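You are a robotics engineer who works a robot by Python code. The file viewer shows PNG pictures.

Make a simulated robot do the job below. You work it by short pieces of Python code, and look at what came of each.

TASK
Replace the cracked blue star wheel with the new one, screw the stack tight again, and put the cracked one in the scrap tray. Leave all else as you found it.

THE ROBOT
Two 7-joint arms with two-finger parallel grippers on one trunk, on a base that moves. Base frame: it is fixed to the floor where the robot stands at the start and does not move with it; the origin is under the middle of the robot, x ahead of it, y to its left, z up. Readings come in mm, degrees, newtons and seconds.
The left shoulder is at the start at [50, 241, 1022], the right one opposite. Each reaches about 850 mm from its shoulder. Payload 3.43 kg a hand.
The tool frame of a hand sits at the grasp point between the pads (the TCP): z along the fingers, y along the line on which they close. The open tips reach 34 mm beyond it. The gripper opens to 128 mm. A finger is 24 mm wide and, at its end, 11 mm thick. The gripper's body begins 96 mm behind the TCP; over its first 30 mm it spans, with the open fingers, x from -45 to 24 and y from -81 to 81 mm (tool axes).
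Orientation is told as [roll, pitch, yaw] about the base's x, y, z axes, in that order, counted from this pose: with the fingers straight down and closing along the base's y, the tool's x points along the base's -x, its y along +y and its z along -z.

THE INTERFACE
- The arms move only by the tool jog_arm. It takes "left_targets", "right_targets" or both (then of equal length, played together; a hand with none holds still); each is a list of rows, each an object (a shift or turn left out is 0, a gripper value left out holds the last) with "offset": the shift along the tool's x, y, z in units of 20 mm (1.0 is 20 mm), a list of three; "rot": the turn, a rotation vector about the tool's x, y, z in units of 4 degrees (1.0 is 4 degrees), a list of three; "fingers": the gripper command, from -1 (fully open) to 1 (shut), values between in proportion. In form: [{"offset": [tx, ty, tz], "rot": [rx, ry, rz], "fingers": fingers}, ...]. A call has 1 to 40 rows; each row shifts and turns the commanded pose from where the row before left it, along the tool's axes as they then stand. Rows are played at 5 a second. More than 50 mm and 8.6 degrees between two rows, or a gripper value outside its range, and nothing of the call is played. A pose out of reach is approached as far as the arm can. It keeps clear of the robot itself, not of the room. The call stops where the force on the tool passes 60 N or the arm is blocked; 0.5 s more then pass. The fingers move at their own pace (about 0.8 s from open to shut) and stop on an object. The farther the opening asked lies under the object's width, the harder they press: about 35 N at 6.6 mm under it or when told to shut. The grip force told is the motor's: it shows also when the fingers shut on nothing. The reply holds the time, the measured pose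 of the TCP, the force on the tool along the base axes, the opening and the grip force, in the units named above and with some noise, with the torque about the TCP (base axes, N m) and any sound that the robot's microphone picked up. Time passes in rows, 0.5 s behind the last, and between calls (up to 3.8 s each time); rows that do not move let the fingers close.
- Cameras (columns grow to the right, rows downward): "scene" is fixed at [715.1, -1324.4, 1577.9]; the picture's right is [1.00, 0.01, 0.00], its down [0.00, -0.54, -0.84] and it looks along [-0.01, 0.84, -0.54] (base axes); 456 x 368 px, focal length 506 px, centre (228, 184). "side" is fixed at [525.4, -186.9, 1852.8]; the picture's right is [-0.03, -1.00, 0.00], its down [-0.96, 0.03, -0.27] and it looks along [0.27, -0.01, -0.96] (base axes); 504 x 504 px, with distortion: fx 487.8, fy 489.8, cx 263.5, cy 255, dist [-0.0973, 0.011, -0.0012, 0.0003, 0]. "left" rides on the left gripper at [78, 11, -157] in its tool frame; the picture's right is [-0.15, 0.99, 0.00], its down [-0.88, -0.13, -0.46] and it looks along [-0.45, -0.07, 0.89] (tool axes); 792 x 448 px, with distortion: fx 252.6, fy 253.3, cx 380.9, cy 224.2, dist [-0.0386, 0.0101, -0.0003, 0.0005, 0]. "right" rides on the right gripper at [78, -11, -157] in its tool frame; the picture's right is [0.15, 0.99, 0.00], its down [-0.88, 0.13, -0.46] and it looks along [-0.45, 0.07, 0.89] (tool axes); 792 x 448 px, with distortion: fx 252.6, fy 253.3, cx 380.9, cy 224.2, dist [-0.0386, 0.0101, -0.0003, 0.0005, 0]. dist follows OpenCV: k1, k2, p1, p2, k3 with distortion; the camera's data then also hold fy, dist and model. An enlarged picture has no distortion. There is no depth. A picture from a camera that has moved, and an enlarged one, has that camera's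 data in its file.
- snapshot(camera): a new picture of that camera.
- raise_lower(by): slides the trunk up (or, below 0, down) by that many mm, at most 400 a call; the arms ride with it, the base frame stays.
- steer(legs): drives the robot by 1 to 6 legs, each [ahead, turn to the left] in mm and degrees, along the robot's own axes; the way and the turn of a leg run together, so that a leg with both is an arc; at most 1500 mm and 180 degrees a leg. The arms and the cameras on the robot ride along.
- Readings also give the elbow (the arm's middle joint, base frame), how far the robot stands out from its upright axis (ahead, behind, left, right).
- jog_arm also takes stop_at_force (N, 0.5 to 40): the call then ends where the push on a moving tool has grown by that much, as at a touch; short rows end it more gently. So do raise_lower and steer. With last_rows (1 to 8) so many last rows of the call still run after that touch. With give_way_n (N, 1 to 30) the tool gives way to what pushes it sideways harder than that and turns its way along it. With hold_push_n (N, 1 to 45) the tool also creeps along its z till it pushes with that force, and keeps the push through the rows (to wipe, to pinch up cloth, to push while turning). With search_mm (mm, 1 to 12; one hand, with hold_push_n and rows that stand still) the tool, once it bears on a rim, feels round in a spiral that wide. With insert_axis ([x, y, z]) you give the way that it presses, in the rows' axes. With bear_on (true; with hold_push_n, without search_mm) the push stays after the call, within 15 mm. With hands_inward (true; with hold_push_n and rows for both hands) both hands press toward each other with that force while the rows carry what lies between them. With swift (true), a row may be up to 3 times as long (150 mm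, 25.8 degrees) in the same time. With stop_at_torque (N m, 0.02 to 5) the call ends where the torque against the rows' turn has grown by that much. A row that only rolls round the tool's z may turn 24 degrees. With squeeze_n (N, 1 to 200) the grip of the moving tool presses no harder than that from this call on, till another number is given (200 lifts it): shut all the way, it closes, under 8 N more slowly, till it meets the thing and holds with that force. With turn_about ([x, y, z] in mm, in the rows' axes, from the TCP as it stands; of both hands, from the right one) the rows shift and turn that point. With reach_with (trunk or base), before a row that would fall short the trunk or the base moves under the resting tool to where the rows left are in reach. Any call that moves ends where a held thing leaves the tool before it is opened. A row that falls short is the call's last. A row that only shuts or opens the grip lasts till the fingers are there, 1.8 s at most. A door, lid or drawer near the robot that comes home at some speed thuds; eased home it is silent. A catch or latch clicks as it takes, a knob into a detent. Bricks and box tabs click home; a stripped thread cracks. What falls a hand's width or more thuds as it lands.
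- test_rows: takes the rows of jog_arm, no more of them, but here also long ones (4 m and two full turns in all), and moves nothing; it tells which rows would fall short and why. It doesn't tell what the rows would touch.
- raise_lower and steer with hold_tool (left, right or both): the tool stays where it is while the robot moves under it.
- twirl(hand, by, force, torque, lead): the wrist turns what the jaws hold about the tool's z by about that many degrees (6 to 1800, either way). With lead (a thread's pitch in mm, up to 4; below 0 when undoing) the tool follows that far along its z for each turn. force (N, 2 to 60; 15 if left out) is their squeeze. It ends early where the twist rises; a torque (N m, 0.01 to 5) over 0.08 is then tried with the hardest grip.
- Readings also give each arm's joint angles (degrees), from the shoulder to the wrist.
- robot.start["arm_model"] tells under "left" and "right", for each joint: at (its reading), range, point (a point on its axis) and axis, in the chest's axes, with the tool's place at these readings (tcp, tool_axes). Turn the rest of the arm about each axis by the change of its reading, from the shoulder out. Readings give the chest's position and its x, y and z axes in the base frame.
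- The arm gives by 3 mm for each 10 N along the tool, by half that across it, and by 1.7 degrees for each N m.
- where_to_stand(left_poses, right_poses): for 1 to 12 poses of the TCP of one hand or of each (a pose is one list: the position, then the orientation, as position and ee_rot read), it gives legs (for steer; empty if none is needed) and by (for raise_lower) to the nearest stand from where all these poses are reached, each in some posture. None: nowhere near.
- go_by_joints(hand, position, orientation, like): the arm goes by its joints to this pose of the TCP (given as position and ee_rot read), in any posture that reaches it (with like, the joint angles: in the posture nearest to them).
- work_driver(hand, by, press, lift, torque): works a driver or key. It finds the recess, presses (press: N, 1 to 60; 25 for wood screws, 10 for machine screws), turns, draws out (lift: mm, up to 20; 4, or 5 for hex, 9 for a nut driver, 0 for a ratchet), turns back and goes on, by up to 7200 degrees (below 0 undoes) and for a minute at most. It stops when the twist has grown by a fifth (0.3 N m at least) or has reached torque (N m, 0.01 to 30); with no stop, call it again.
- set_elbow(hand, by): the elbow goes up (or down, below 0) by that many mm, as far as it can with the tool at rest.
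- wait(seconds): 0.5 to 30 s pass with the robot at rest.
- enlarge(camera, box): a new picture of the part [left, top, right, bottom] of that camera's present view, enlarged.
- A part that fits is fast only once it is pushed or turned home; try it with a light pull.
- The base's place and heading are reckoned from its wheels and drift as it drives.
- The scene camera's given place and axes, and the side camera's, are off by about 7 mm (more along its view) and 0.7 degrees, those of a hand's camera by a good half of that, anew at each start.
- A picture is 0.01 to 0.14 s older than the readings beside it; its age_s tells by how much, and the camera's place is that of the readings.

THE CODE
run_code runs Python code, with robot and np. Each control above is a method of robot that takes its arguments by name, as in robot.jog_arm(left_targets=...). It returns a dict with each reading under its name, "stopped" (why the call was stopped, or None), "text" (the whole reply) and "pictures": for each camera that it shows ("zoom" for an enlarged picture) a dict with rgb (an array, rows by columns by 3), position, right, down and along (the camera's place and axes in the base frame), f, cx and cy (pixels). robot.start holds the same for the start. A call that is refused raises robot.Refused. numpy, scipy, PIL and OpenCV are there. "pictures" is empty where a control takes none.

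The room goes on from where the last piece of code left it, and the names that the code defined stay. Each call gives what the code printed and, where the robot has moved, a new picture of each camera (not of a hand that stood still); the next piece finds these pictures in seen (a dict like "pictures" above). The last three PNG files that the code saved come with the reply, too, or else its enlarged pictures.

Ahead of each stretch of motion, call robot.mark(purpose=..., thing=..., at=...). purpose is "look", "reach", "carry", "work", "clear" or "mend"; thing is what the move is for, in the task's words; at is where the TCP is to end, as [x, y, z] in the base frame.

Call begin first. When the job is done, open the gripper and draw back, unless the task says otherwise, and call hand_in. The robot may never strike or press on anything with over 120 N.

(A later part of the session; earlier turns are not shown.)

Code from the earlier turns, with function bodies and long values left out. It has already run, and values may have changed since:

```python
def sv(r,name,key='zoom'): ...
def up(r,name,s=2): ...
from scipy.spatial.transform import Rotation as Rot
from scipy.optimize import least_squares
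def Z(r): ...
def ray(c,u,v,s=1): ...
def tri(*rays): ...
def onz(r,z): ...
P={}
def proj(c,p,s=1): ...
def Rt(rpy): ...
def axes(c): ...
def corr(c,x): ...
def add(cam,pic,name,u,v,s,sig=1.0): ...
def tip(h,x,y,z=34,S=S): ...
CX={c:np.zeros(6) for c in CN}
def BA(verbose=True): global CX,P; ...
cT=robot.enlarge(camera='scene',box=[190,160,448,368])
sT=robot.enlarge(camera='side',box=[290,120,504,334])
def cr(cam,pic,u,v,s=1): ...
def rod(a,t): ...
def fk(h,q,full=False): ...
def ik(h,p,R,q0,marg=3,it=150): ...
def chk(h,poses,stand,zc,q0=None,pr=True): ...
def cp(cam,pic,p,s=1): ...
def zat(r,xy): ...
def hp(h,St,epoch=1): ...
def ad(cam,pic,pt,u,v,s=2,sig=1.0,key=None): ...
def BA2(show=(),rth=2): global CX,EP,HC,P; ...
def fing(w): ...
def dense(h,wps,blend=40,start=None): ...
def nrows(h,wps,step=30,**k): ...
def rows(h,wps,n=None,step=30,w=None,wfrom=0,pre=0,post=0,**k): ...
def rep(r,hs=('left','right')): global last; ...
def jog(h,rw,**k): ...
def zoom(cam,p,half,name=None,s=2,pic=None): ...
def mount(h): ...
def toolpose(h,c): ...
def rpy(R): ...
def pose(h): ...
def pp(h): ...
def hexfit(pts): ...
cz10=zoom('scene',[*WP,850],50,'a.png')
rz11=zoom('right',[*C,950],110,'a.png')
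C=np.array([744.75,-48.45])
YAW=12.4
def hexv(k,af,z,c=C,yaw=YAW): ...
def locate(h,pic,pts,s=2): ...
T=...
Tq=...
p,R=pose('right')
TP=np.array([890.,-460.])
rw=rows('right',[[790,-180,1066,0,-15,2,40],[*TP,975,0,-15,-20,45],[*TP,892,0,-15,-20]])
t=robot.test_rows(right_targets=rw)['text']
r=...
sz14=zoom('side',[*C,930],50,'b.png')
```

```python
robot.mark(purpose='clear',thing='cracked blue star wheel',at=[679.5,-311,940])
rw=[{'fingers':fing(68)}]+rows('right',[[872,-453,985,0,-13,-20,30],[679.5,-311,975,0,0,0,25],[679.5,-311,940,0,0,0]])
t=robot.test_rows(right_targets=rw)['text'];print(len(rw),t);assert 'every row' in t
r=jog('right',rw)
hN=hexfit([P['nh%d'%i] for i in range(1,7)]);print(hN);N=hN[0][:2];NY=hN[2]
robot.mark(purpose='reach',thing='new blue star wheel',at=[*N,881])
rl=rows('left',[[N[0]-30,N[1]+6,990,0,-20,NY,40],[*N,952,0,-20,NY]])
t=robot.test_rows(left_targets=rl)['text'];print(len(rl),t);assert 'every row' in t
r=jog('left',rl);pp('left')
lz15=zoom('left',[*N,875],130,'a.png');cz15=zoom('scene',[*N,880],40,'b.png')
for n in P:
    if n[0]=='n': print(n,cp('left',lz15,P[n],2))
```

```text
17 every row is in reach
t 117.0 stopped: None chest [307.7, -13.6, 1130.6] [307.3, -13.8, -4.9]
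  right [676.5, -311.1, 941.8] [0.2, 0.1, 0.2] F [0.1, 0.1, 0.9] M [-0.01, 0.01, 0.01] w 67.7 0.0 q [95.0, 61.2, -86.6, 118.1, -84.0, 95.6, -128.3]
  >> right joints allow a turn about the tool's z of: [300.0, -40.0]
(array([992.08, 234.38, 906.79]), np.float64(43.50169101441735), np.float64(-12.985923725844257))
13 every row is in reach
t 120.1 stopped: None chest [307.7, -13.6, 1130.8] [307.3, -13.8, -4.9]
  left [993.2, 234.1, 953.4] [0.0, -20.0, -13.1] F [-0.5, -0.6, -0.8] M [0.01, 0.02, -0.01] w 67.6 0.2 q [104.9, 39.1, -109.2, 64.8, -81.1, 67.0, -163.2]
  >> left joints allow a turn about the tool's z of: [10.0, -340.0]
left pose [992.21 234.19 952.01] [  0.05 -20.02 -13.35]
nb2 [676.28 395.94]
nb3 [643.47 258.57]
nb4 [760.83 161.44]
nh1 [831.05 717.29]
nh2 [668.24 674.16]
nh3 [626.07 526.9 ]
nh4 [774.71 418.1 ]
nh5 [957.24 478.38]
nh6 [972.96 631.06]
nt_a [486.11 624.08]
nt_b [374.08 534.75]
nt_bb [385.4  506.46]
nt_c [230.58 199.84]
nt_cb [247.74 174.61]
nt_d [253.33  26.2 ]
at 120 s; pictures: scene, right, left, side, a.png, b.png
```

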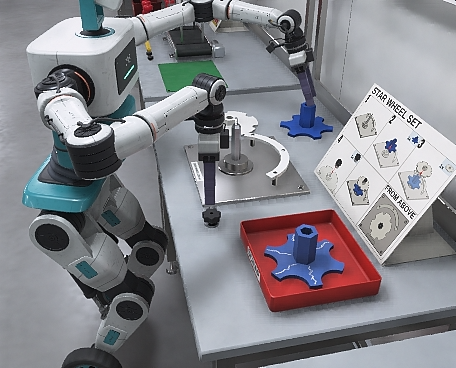

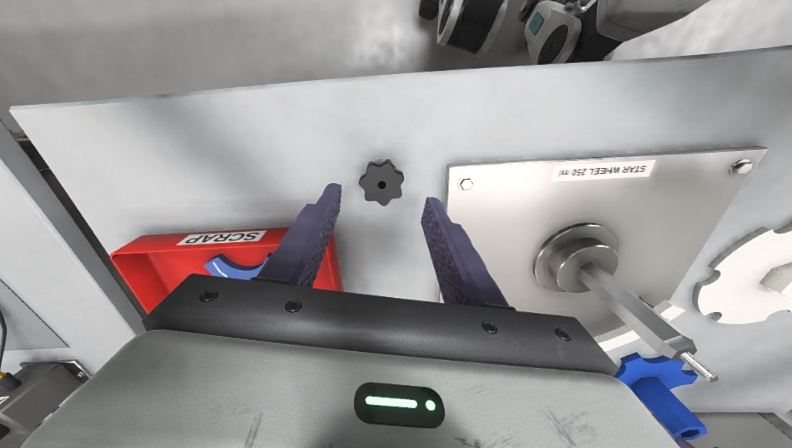

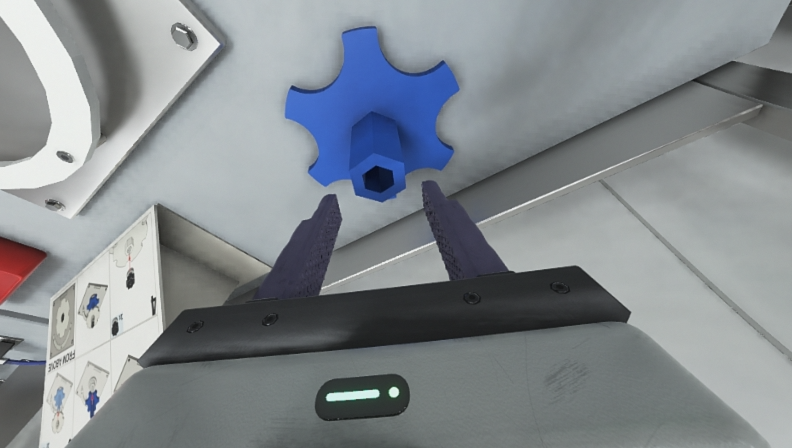

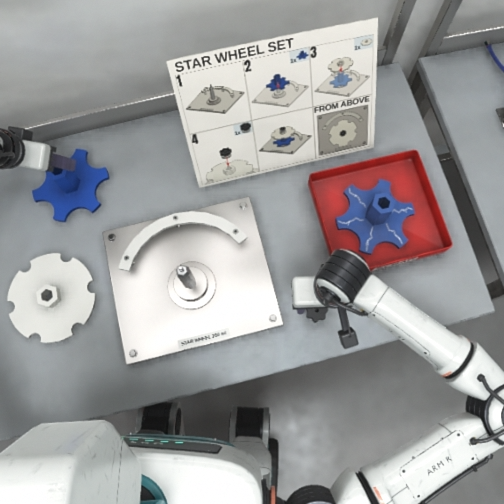

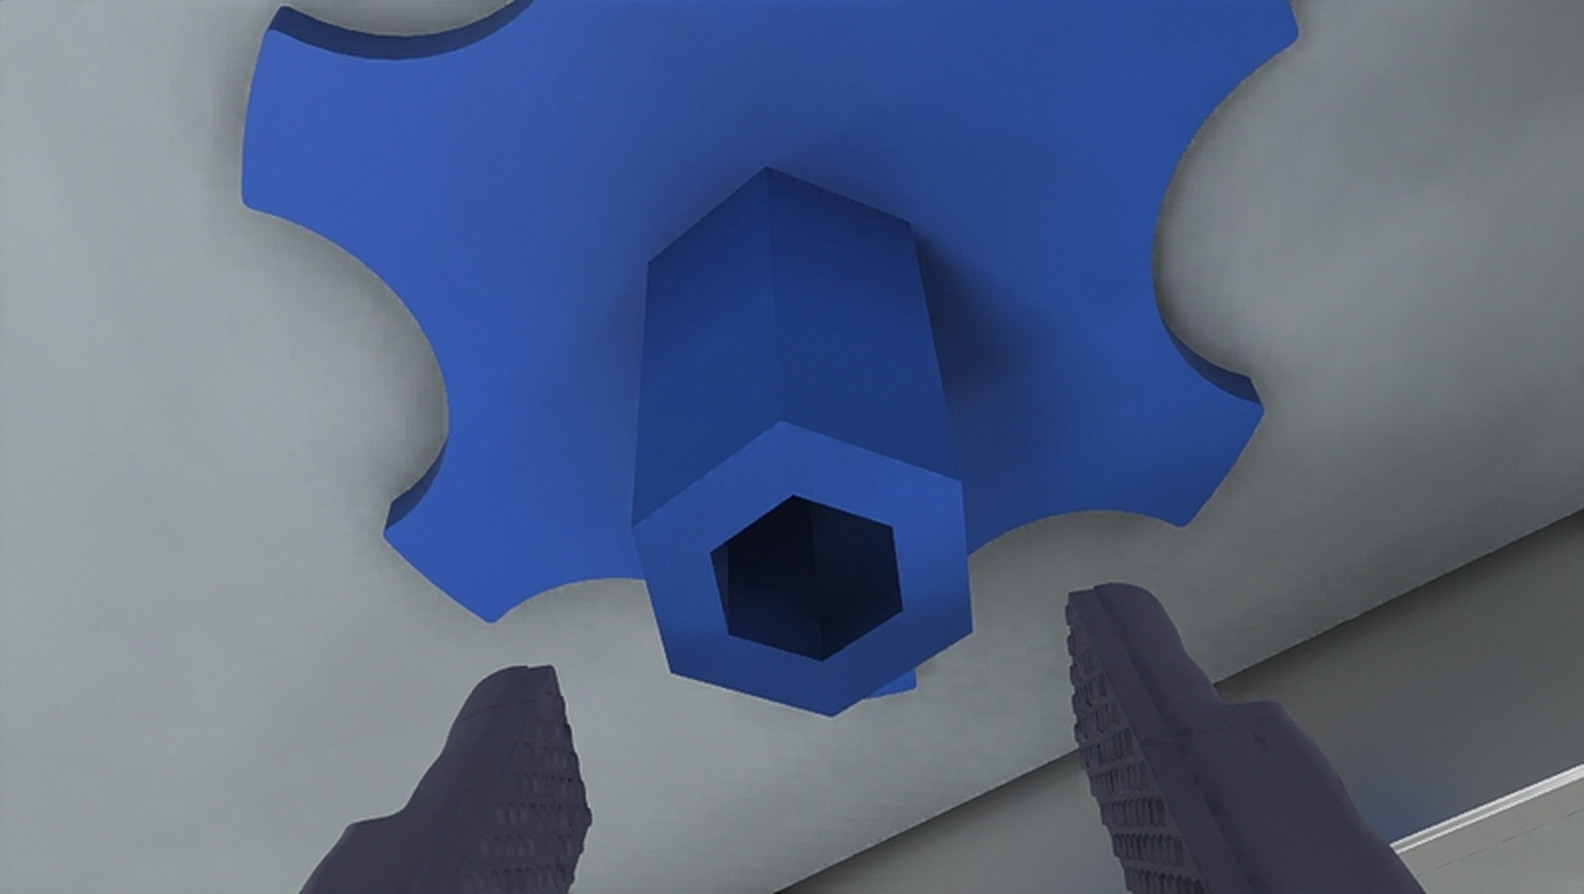

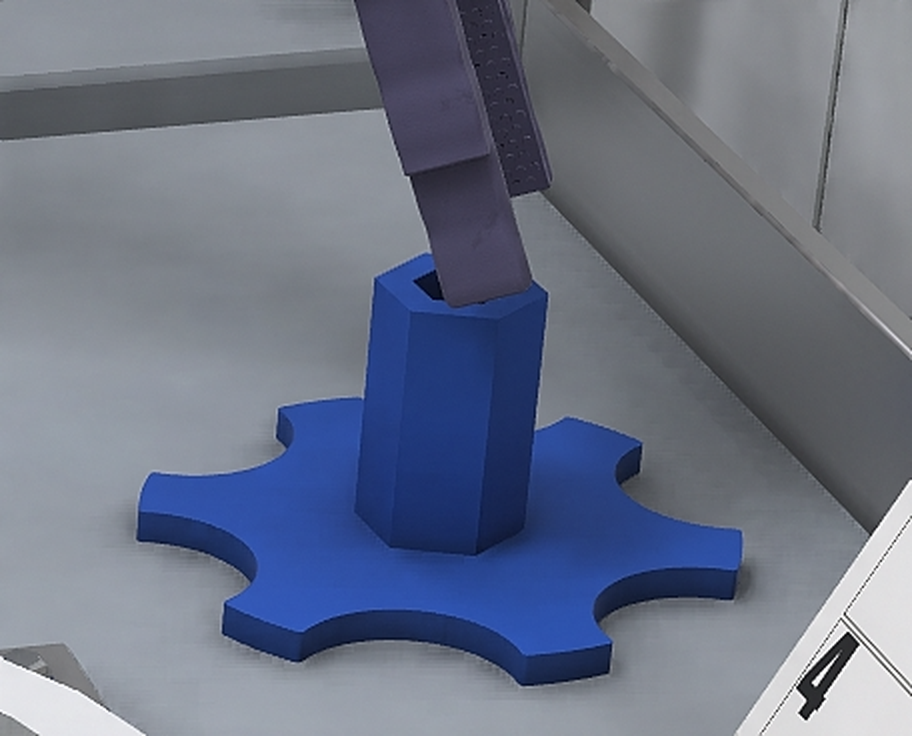

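```python
T=locate('left',lz15,list(dict(nb3=(648,262),nb4=(767,166),nh1=(833,717),nh2=(671,673),nh3=(632,526),nh4=(780,420),nh5=(961,482),nh6=(973,632),nt_a=(492,624),nt_b=(383,536),nt_c=(242,205),nt_d=(266,30)).items()));print(T[0],rpy(T[1]))
assert np.linalg.norm(T[0][:2]-N)<6
r=jog('left',rows('left',[[*N,883,0,-20,NY]],n=5,start=T,w=58)+[{'fingers':1}]);NG=pp('left')
lz16=robot.enlarge(camera='left',box=[160,30,620,290]);up(lz16,'a.png');cz16=zoom('scene',[*N,880],40,'b.png')
```

```text
left shift [-1.55  0.08  1.88 -0.11  0.09  0.06] res [ 0.68  0.06 -0.57  0.19  0.56 -0.27  1.13  0.19  0.15  0.83 -0.25  0.31 -0.73 -0.76  0.86 -0.29 -0.08 -0.11 -0.87 -0.53 -0.41 -0.85 -0.64  1.01]
[990.66 234.27 953.88] [ -0.09 -19.96 -13.24]
t 122.6 stopped: None chest [307.7, -13.6, 1130.5] [307.3, -13.8, -4.9]
  left [994.7, 234.6, 881.1] [-0.1, -19.9, -12.7] F [-0.2, -0.2, 0.2] M [0.01, -0.03, 0.01] w 43.7 34.8 q [98.9, 38.6, -112.3, 65.0, -82.8, 58.8, -161.4]
  >> left joints allow a turn about the tool's z of: [10.0, -340.0]
left pose [994.21 234.26 881.86] [ -0.06 -20.04 -12.7 ]
at 123 s; pictures: scene, left, side, a.png, b.png
```

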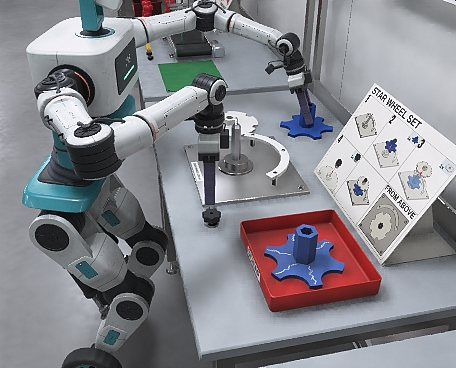

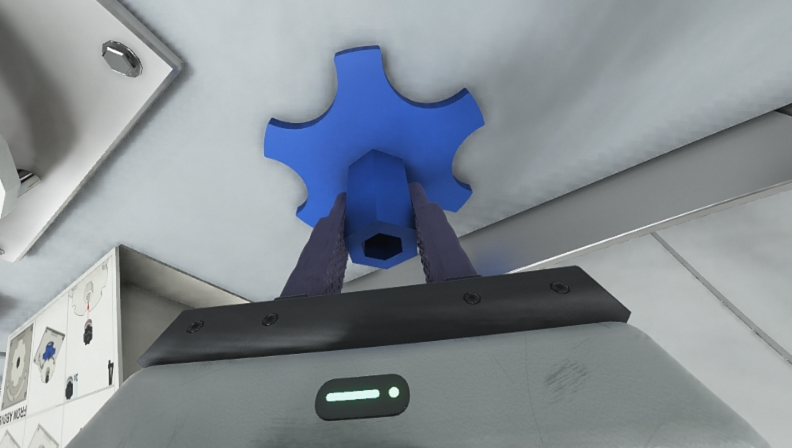

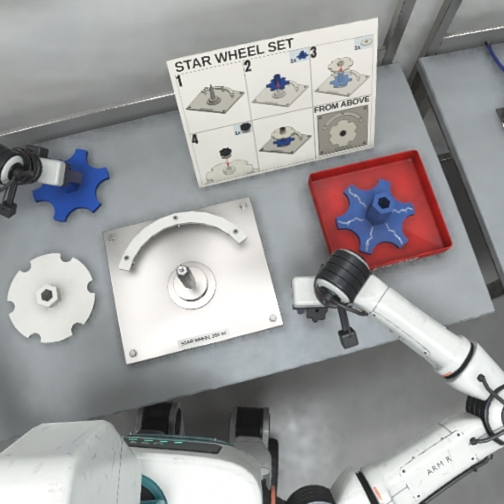

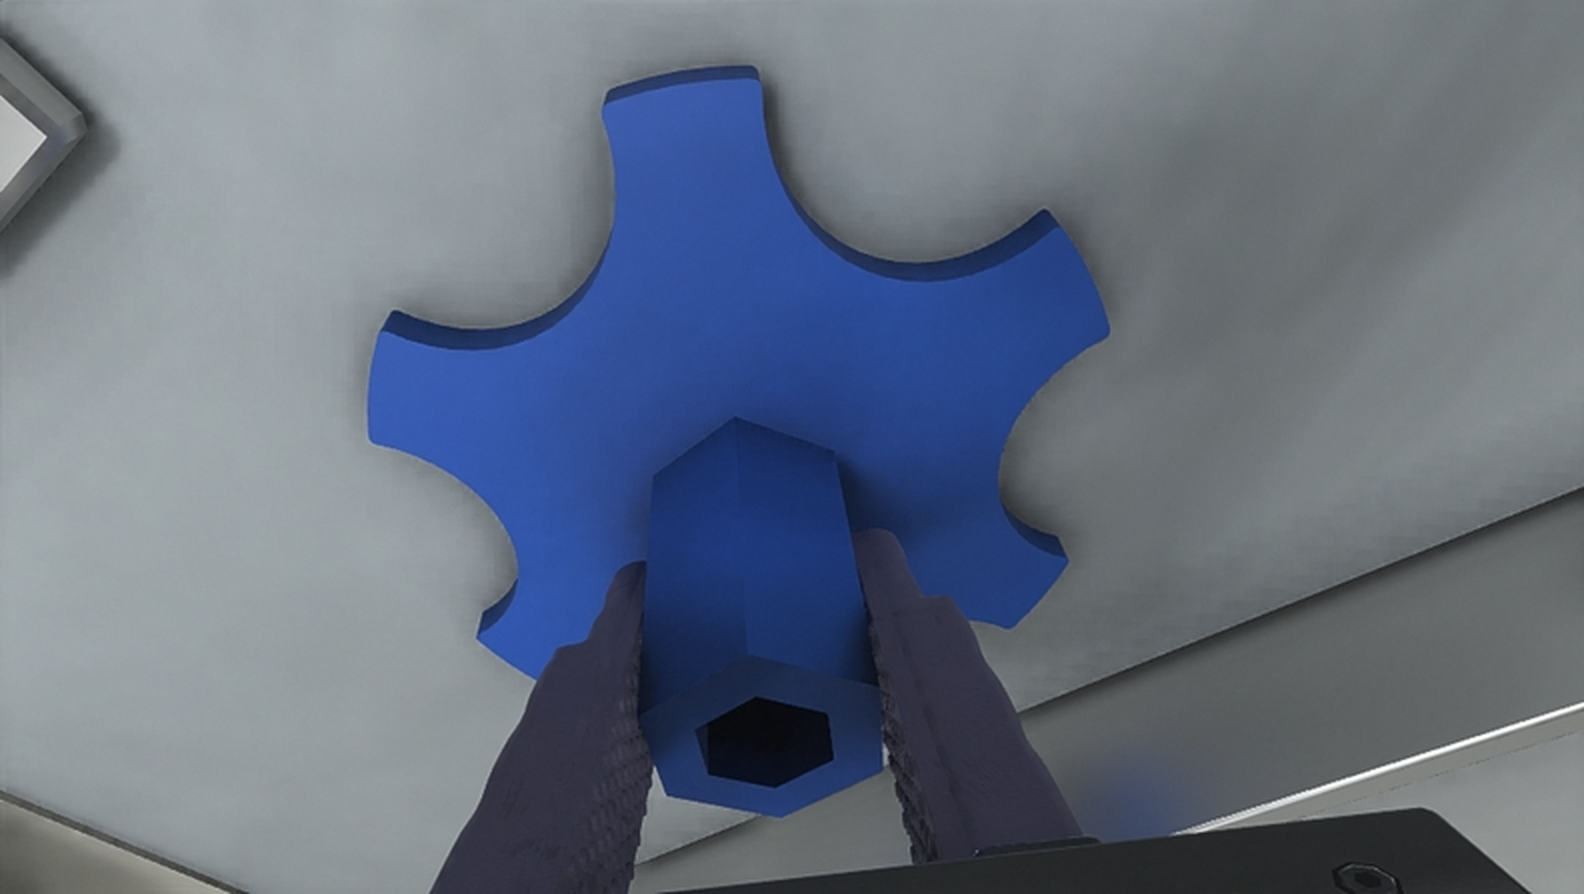

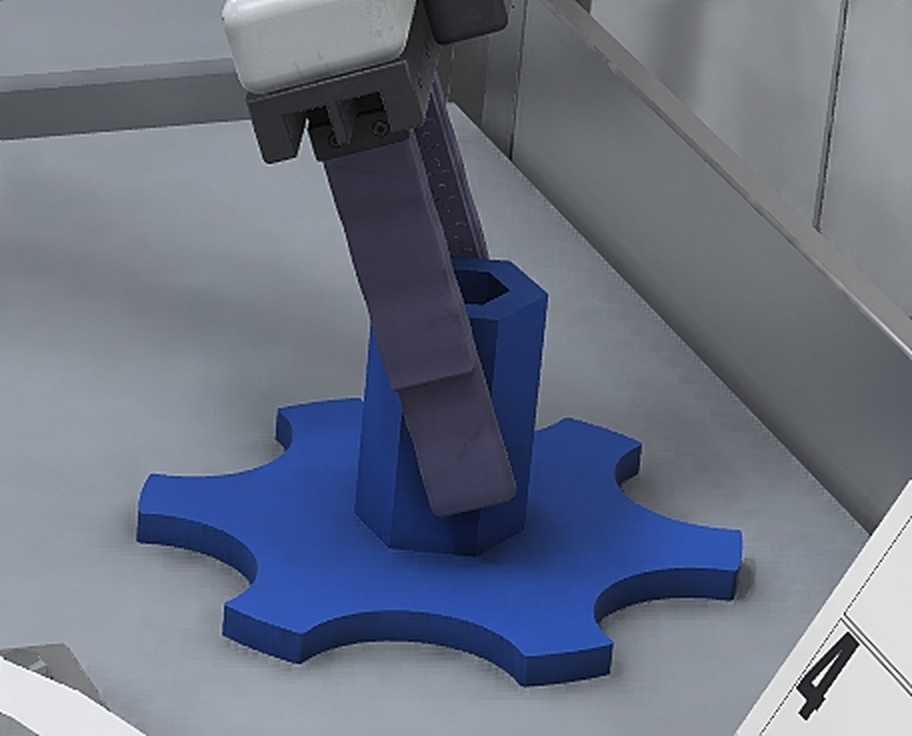

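```python
T=locate('left',lz16,list(dict(nb3=(654,476),nb4=(736,417),nh1=(780,818),nh2=(667,796),nh4=(748,653),nh5=(879,685),nh6=(883,767),nt_b=(476,637),nt_c=(368,441),nt_d=(380,331)).items()));print(T[0],rpy(T[1]))
robot.mark(purpose='carry',thing='new blue star wheel',at=[*C,923])
rl=rows('left',[[990,233,960,0,-20,-15,35],[850,70,1078,0,-20,-37,40],[*C,1066,0,-20,-47.5]])
t=robot.test_rows(left_targets=rl)['text'];print(len(rl),t);assert 'every row' in t
r=jog('left',rl);pp('left')
lz17=robot.enlarge(camera='left',box=[160,30,620,290]);up(lz17,'a.png');cz17=zoom('scene',[*C,1010],42,'b.png');sz17=zoom('side',[*C,1014],58,'c.png')
```

```text
left shift [-3.06  0.44  2.36  0.02  0.05 -0.04] res [-0.12 -0.32 -0.59 -0.16  0.84 -0.77  0.45 -0.46 -0.38 -0.01 -0.17  0.68  0.42  1.48 -0.9  -0.3   0.4  -0.76 -0.17  0.19]
[991.15 234.7  884.21] [ -0.05 -19.99 -12.75]
19 every row is in reach
t 126.9 stopped: None chest [307.9, -13.5, 1130.1] [307.3, -13.8, -4.9]
  left [744.6, -48.6, 1065.8] [-0.1, -19.9, -47.6] F [-0.1, -0.9, -0.7] M [0.01, -0.02, -0.01] w 43.7 35.4 q [123.3, 23.7, -98.8, 104.0, -71.2, 71.8, -143.0]
  >> left joints allow a turn about the tool's z of: [30.0, -360.0]
left pose [ 744.38  -51.21 1065.11] [ -0.13 -20.01 -47.68]
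at 127 s; pictures: scene, left, side, a.png, b.png, c.png
```

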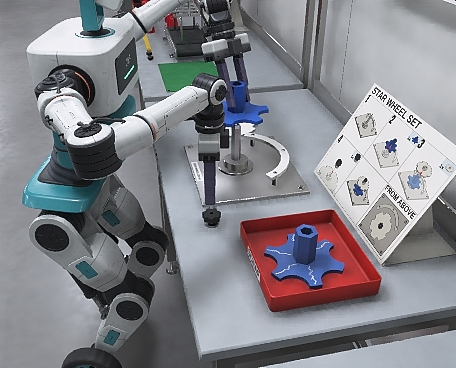

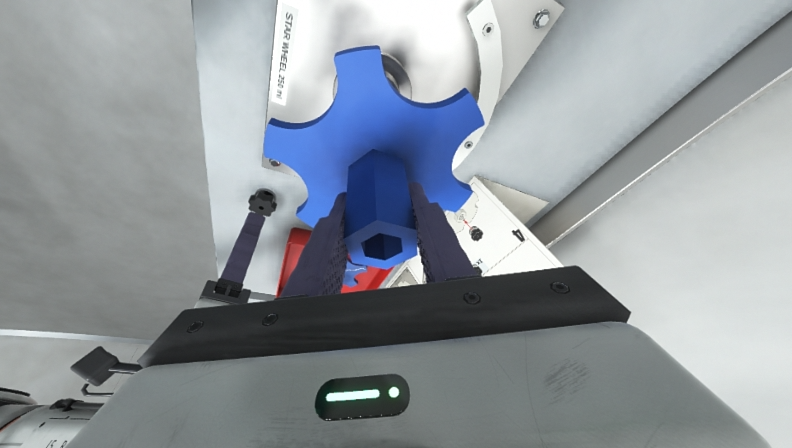

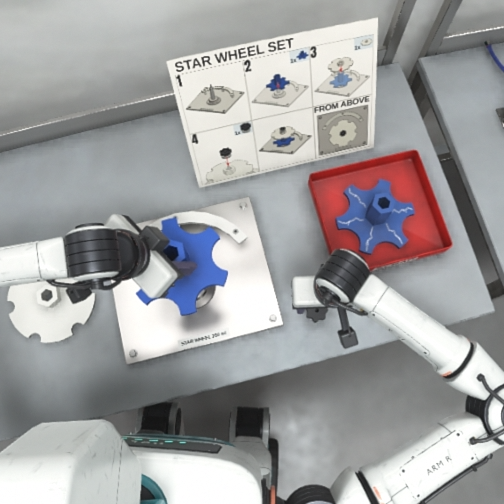

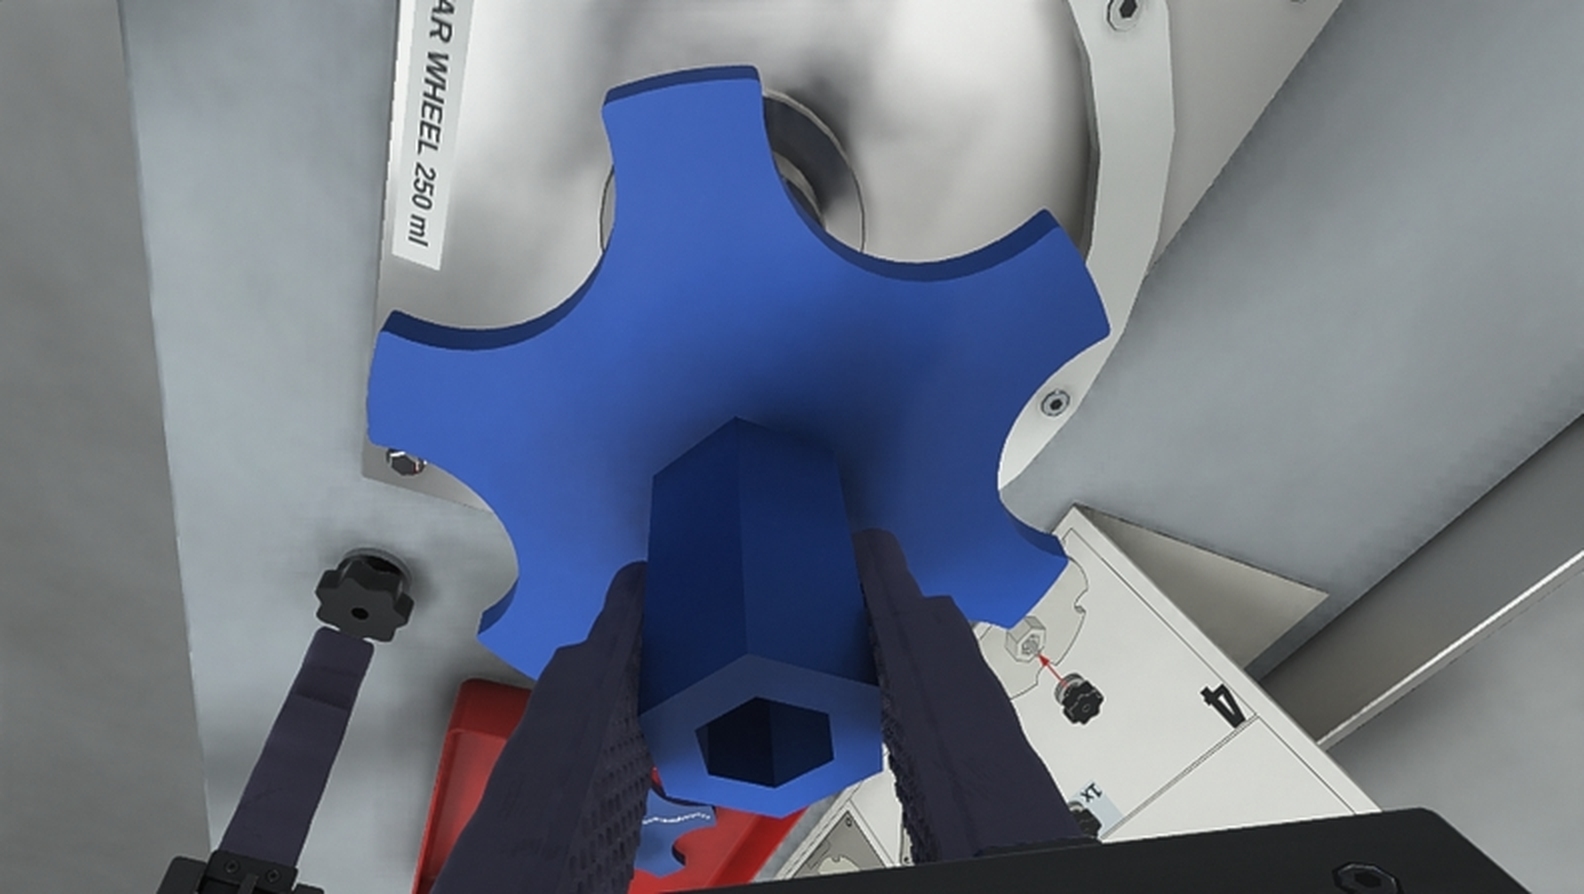

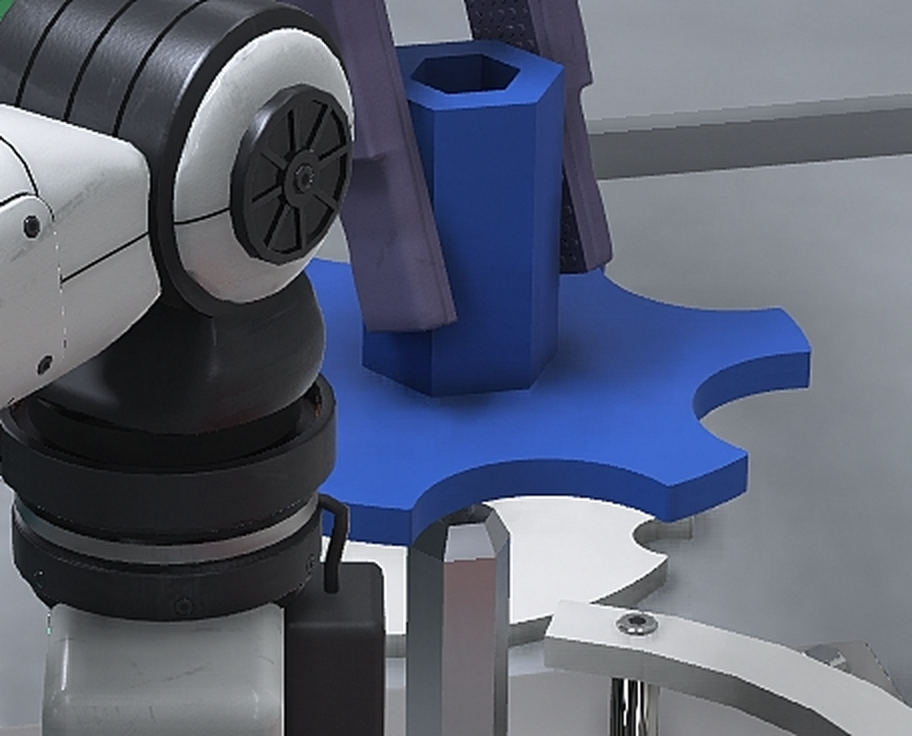

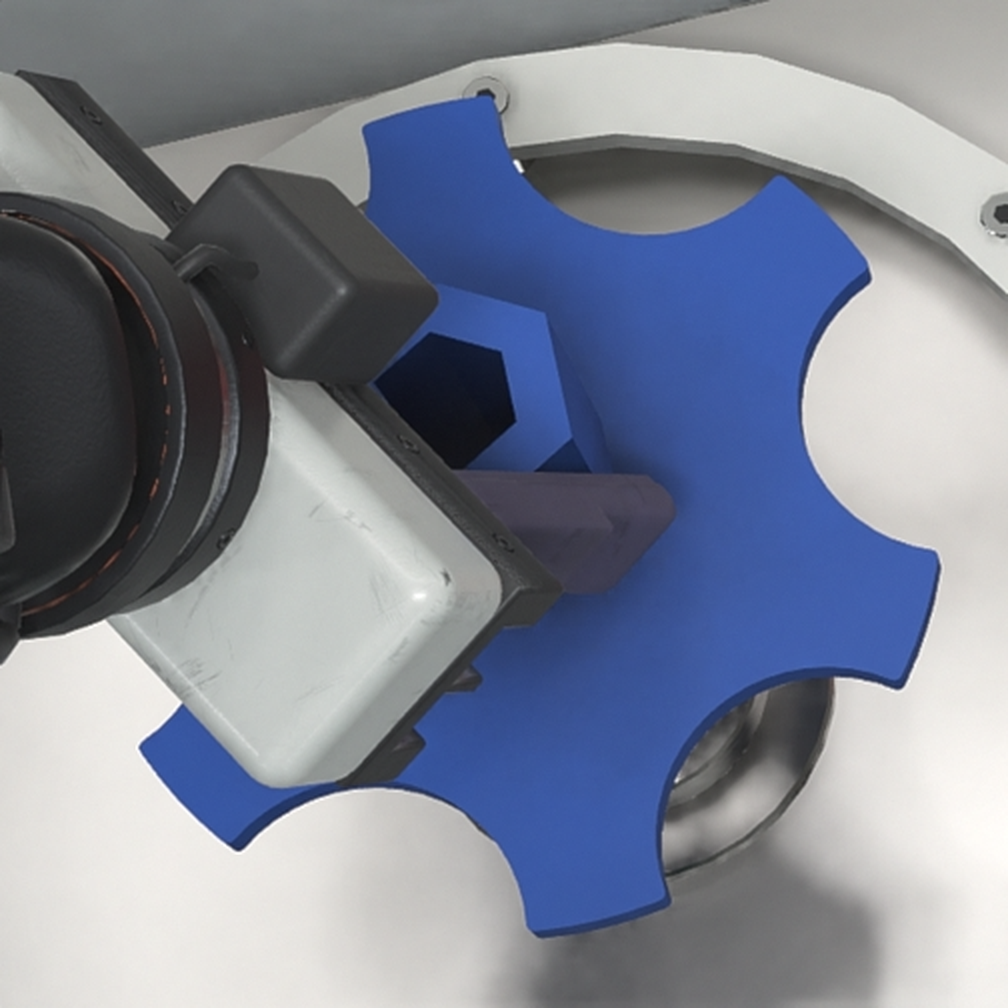

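```python
def pol(r,a,z): return np.array([r*np.cos(np.radians(a)),r*np.sin(np.radians(a)),z])
def fitwheel(ob,x0):
    def mp(k,x):
        t,i=k[0],k[1]
        if t=='t': return pol(x[6],60*i+k[2]*x[7],x0[8])
        return pol(k[2]/np.sqrt(3),60*i,k[3])
    def f(x):
        R=Rot.from_euler('zxy',[x[5],x[3],x[4]],degrees=True).as_matrix()
        return np.concatenate([cp(cam,pic,x[:3]+R@mp(k,x),2)-uv for cam,pic,k,uv in ob])
    q=least_squares(f,x0[:8]);print('fit',q.x,'rms',q.fun.std(),np.abs(q.fun).max());return q.x
ob=[('side',sz17,k,uv) for k,uv in {('t',0,1):(363,126),('t',0,-1):(492,97),('t',-1,1):(780,175),('t',-1,-1):(869,270),('t',-2,1):(938,551),('t',-2,-1):(900,682),('t',3,1):(668,897),('t',3,-1):(531,929),('t',2,1):(233,846),('t',2,-1):(139,747),('h',0,24.6,86):(434,332),('h',-1,24.6,86):(501,350),('h',-2,24.6,86):(517,417),('h',-1,44,86):(545,312),('h',-2,44,86):(572,437)}.items()]
ob+=[('scene',cz17,k,uv) for k,uv in {('t',0,1):(783,308),('t',0,-1):(811,351),('t',-1,1):(748,455),('t',-1,-1):(668,486),('t',-2,1):(412,508),('h',0,44,86):(565,66),('h',-1,44,86):(535,103),('h',-2,44,86):(433,109),('h',-1,44,10):(529,389),('h',-2,44,10):(433,396),('h',0,24.6,86):(521,69),('h',-1,24.6,86):(504,90),('h',-2,24.6,86):(448,94),('h',3,24.6,86):(410,77),('h',1,24.6,86):(482,53)}.items()]
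xw=fitwheel(ob,[*C,1003,0,0,12.4,86,9.4,10])
print('shaft',hexfit([onz(cr('side',sz14,*a,2),961.5) for a in((471,399),(539,417),(554,486),(501,535),(433,516),(417,448))]))
print(locate('left',lz17,[('rail2',(1056,404)),('rail3',(1127,10)),('l_fr',(438,270)),('l_nr',(392,260)),('b_nr',(403,464))])[0])
```

```text
fit [ 744.34  -48.32 1002.93   -0.01    0.17   12.06   89.14    9.1 ] rms 1.454784283961345 4.086581062369987
shaft (array([744.94, -48.44, 961.5 ]), np.float64(23.459762704486746), np.float64(12.495867097710617))
left shift [-0.76  4.69  0.16  0.09 -0.02 -0.11] res [-0.16  0.94  0.33  0.04  0.1   0.84 -0.09 -2.75  0.14  0.48]
[ 743.61  -46.52 1065.27]
at 127 s; pictures: none, as the robot has not moved
```

```python
p,R=pose('left');e=rpy(R)+[0,0,.4];q=p+[.5,-.1,0]
rl=rows('left',[[q[0],q[1],p[2]-25,*e,5],[q[0],q[1],p[2]-149,*e]],n=14)
r=jog('left',rl,stop_at_force=12);p2,R2=pp('left');print(p2-p)
cz18=zoom('scene',[*C,915],45,'a.png');rz18=zoom('right',[*C,900],130,'b.png')
```

```text
t 133.7 stopped: stopped in row 14 (left hand): the force on the tool changed by as much as was asked; the commanded pose now lies on the row's line, as far along as the tool got chest [307.6, -13.8, 1130.6] [307.3, -13.8, -4.9]
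  left [744.9, -48.4, 922.2] [-0.1, -20.1, -47.3] F [-0.6, -3.1, 0.7] M [-0.08, -0.08, -0.04] w 43.7 35.4 q [111.1, 22.6, -110.2, 111.8, -91.1, 58.1, -131.9]
  >> left joints allow a turn about the tool's z of: [40.0, -300.0]
  >> stopped in row 14 (left hand): the force on the tool changed by as much as was asked; the commanded pose now lies on the row's line, as far along as the tool got
left pose [743.88 -50.2  921.9 ] [ -0.01 -20.06 -47.41]
[  -0.49    1.01 -143.21]
at 134 s; pictures: scene, left, side, a.png, b.png
```

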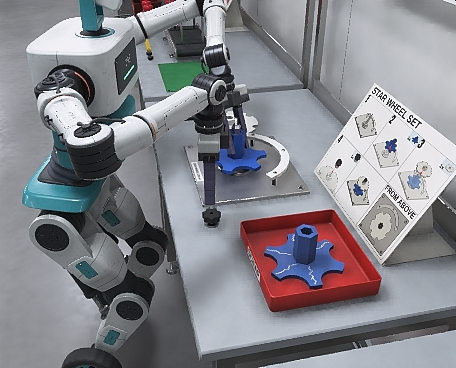

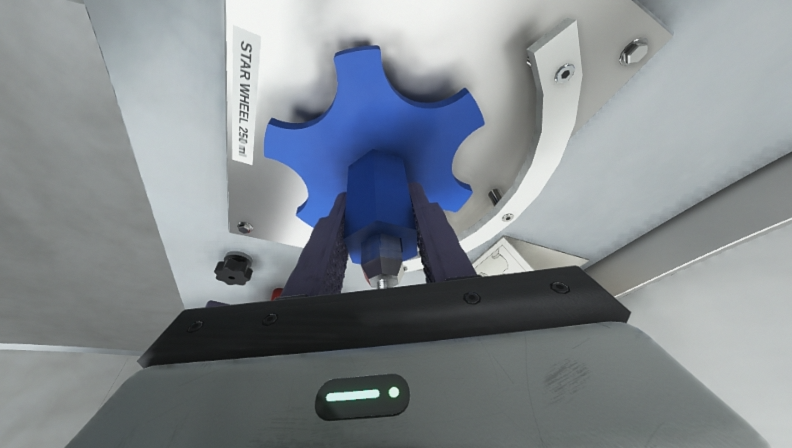

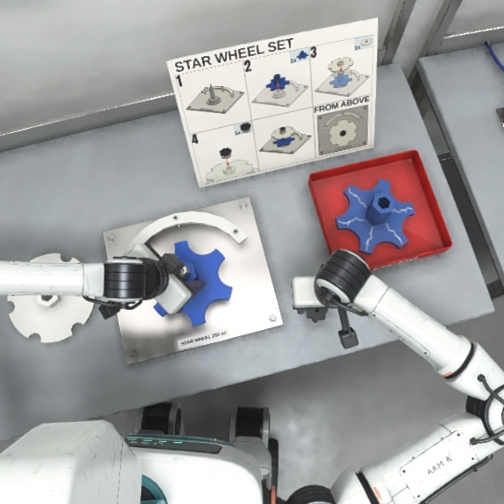

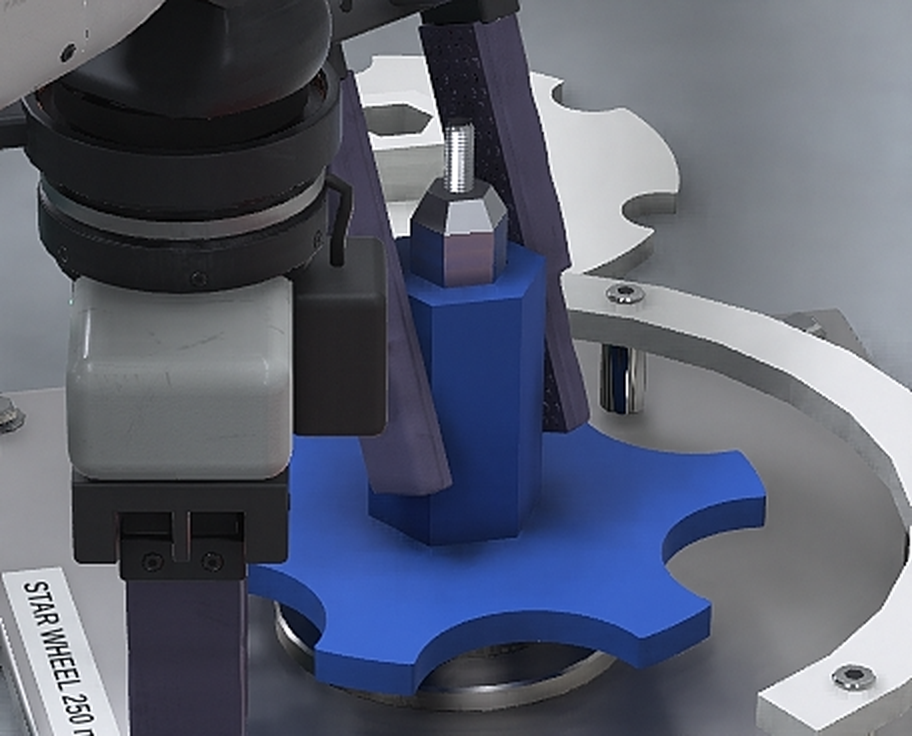

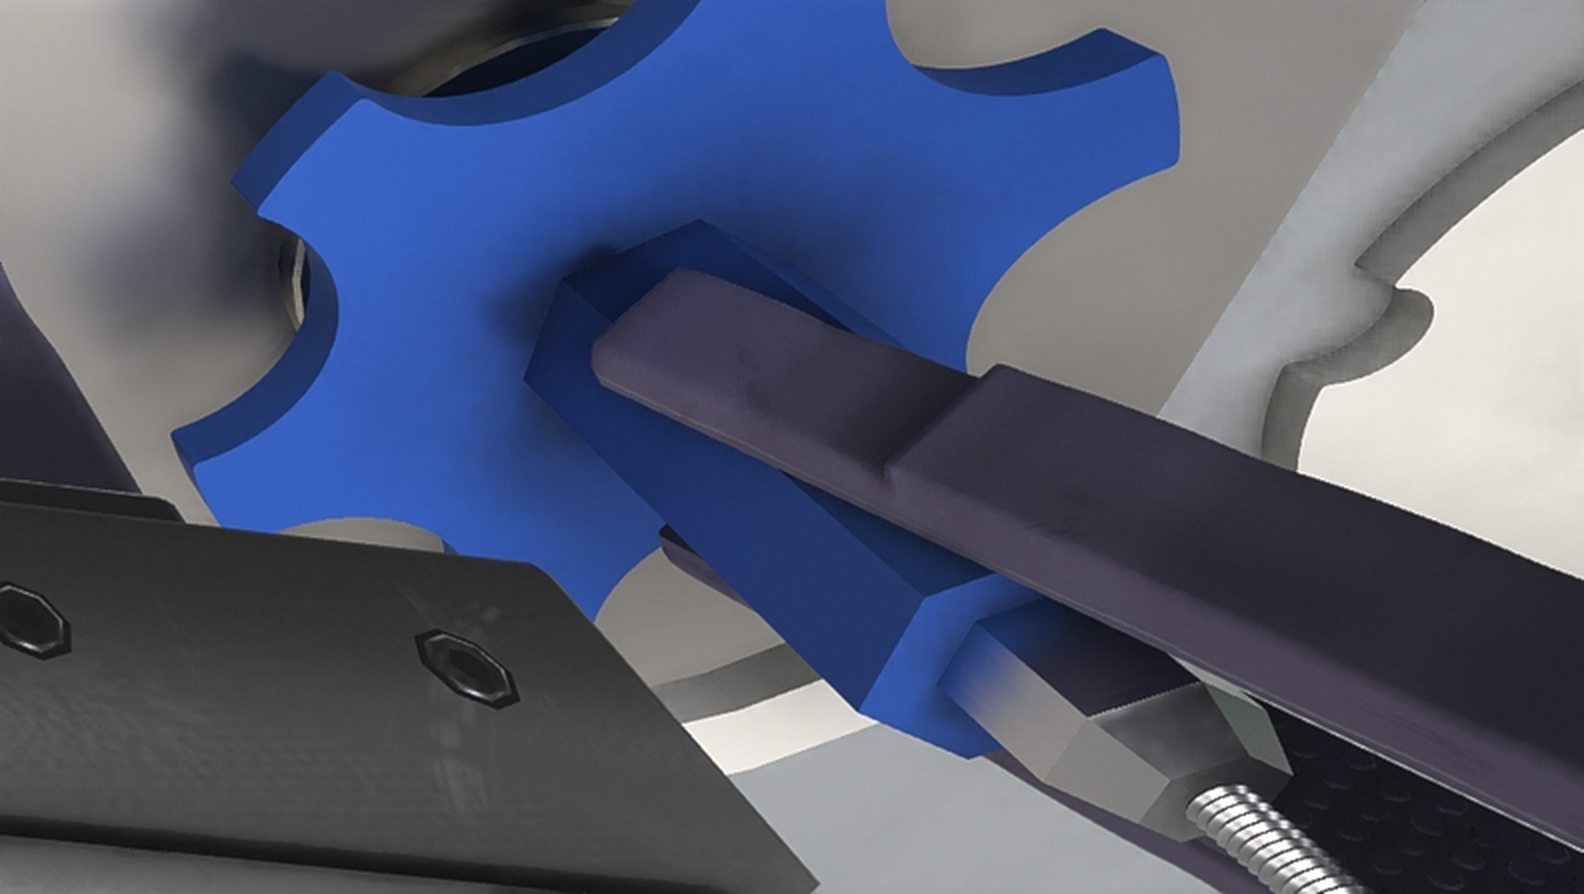

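```python
print('new hub top',zat(cr('scene',cz18,430,306,2),hexv(4,44,0)[:2]),'old',zat(cr('scene',cz10,489,540,2),hexv(4,44,0)[:2]))
p,R=pose('left')
rl=[{'fingers':fing(66)}]+rows('left',[[p[0]-30,p[1]+33,1000,0,-20,-47.4,25],[730.5,260.3,965,0,0,12.6,35],[730.5,260.3,895,0,0,12.6]])
t=robot.test_rows(left_targets=rl)['text'];print(len(rl),t);assert 'every row' in t
robot.mark(purpose='clear',thing='new blue star wheel',at=p.tolist())
r=jog('left',rl[:1])
robot.mark(purpose='reach',thing='white star wheel',at=[730.5,260.3,865])
r=jog('left',rl[1:]);pp('left')
lz19=zoom('left',[730.5,260.3,848],110,'a.png');sz19=zoom('side',[*C,930],50,'b.png')
```

```text
new hub top [736.57 -72.65 946.69] old [737.08 -72.66 946.75]
22 every row is in reach
t 134.5 stopped: None chest [307.7, -13.6, 1130.7] [307.3, -13.8, -4.9]
  left [743.0, -47.0, 921.3] [0.0, -20.0, -47.2] F [-0.3, -1.3, 0.2] M [0.01, -0.01, 0.03] w 65.8 0.1 q [111.1, 22.8, -110.2, 112.1, -91.2, 58.1, -131.7]
  >> left_mean force: [0.27, -1.35, -0.11]
  >> right_mean force: [-0.06, 0.16, 0.13]
  >> left joints allow a turn about the tool's z of: [40.0, -300.0]
t 139.2 stopped: None chest [307.6, -13.5, 1130.8] [307.3, -13.8, -4.9]
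  left [729.1, 262.8, 896.8] [0.3, 0.0, 12.9] F [-0.2, -0.6, 1.0] M [0.02, 0.03, 0.01] w 65.8 0.1 q [119.0, 65.4, -123.9, 117.5, -82.9, 78.6, -114.0]
  >> left joints allow a turn about the tool's z of: [50.0, -280.0]
left pose [729.96 261.73 896.56] [ 0.25 -0.08 12.76]
at 139 s; pictures: scene, left, side, a.png, b.png
```

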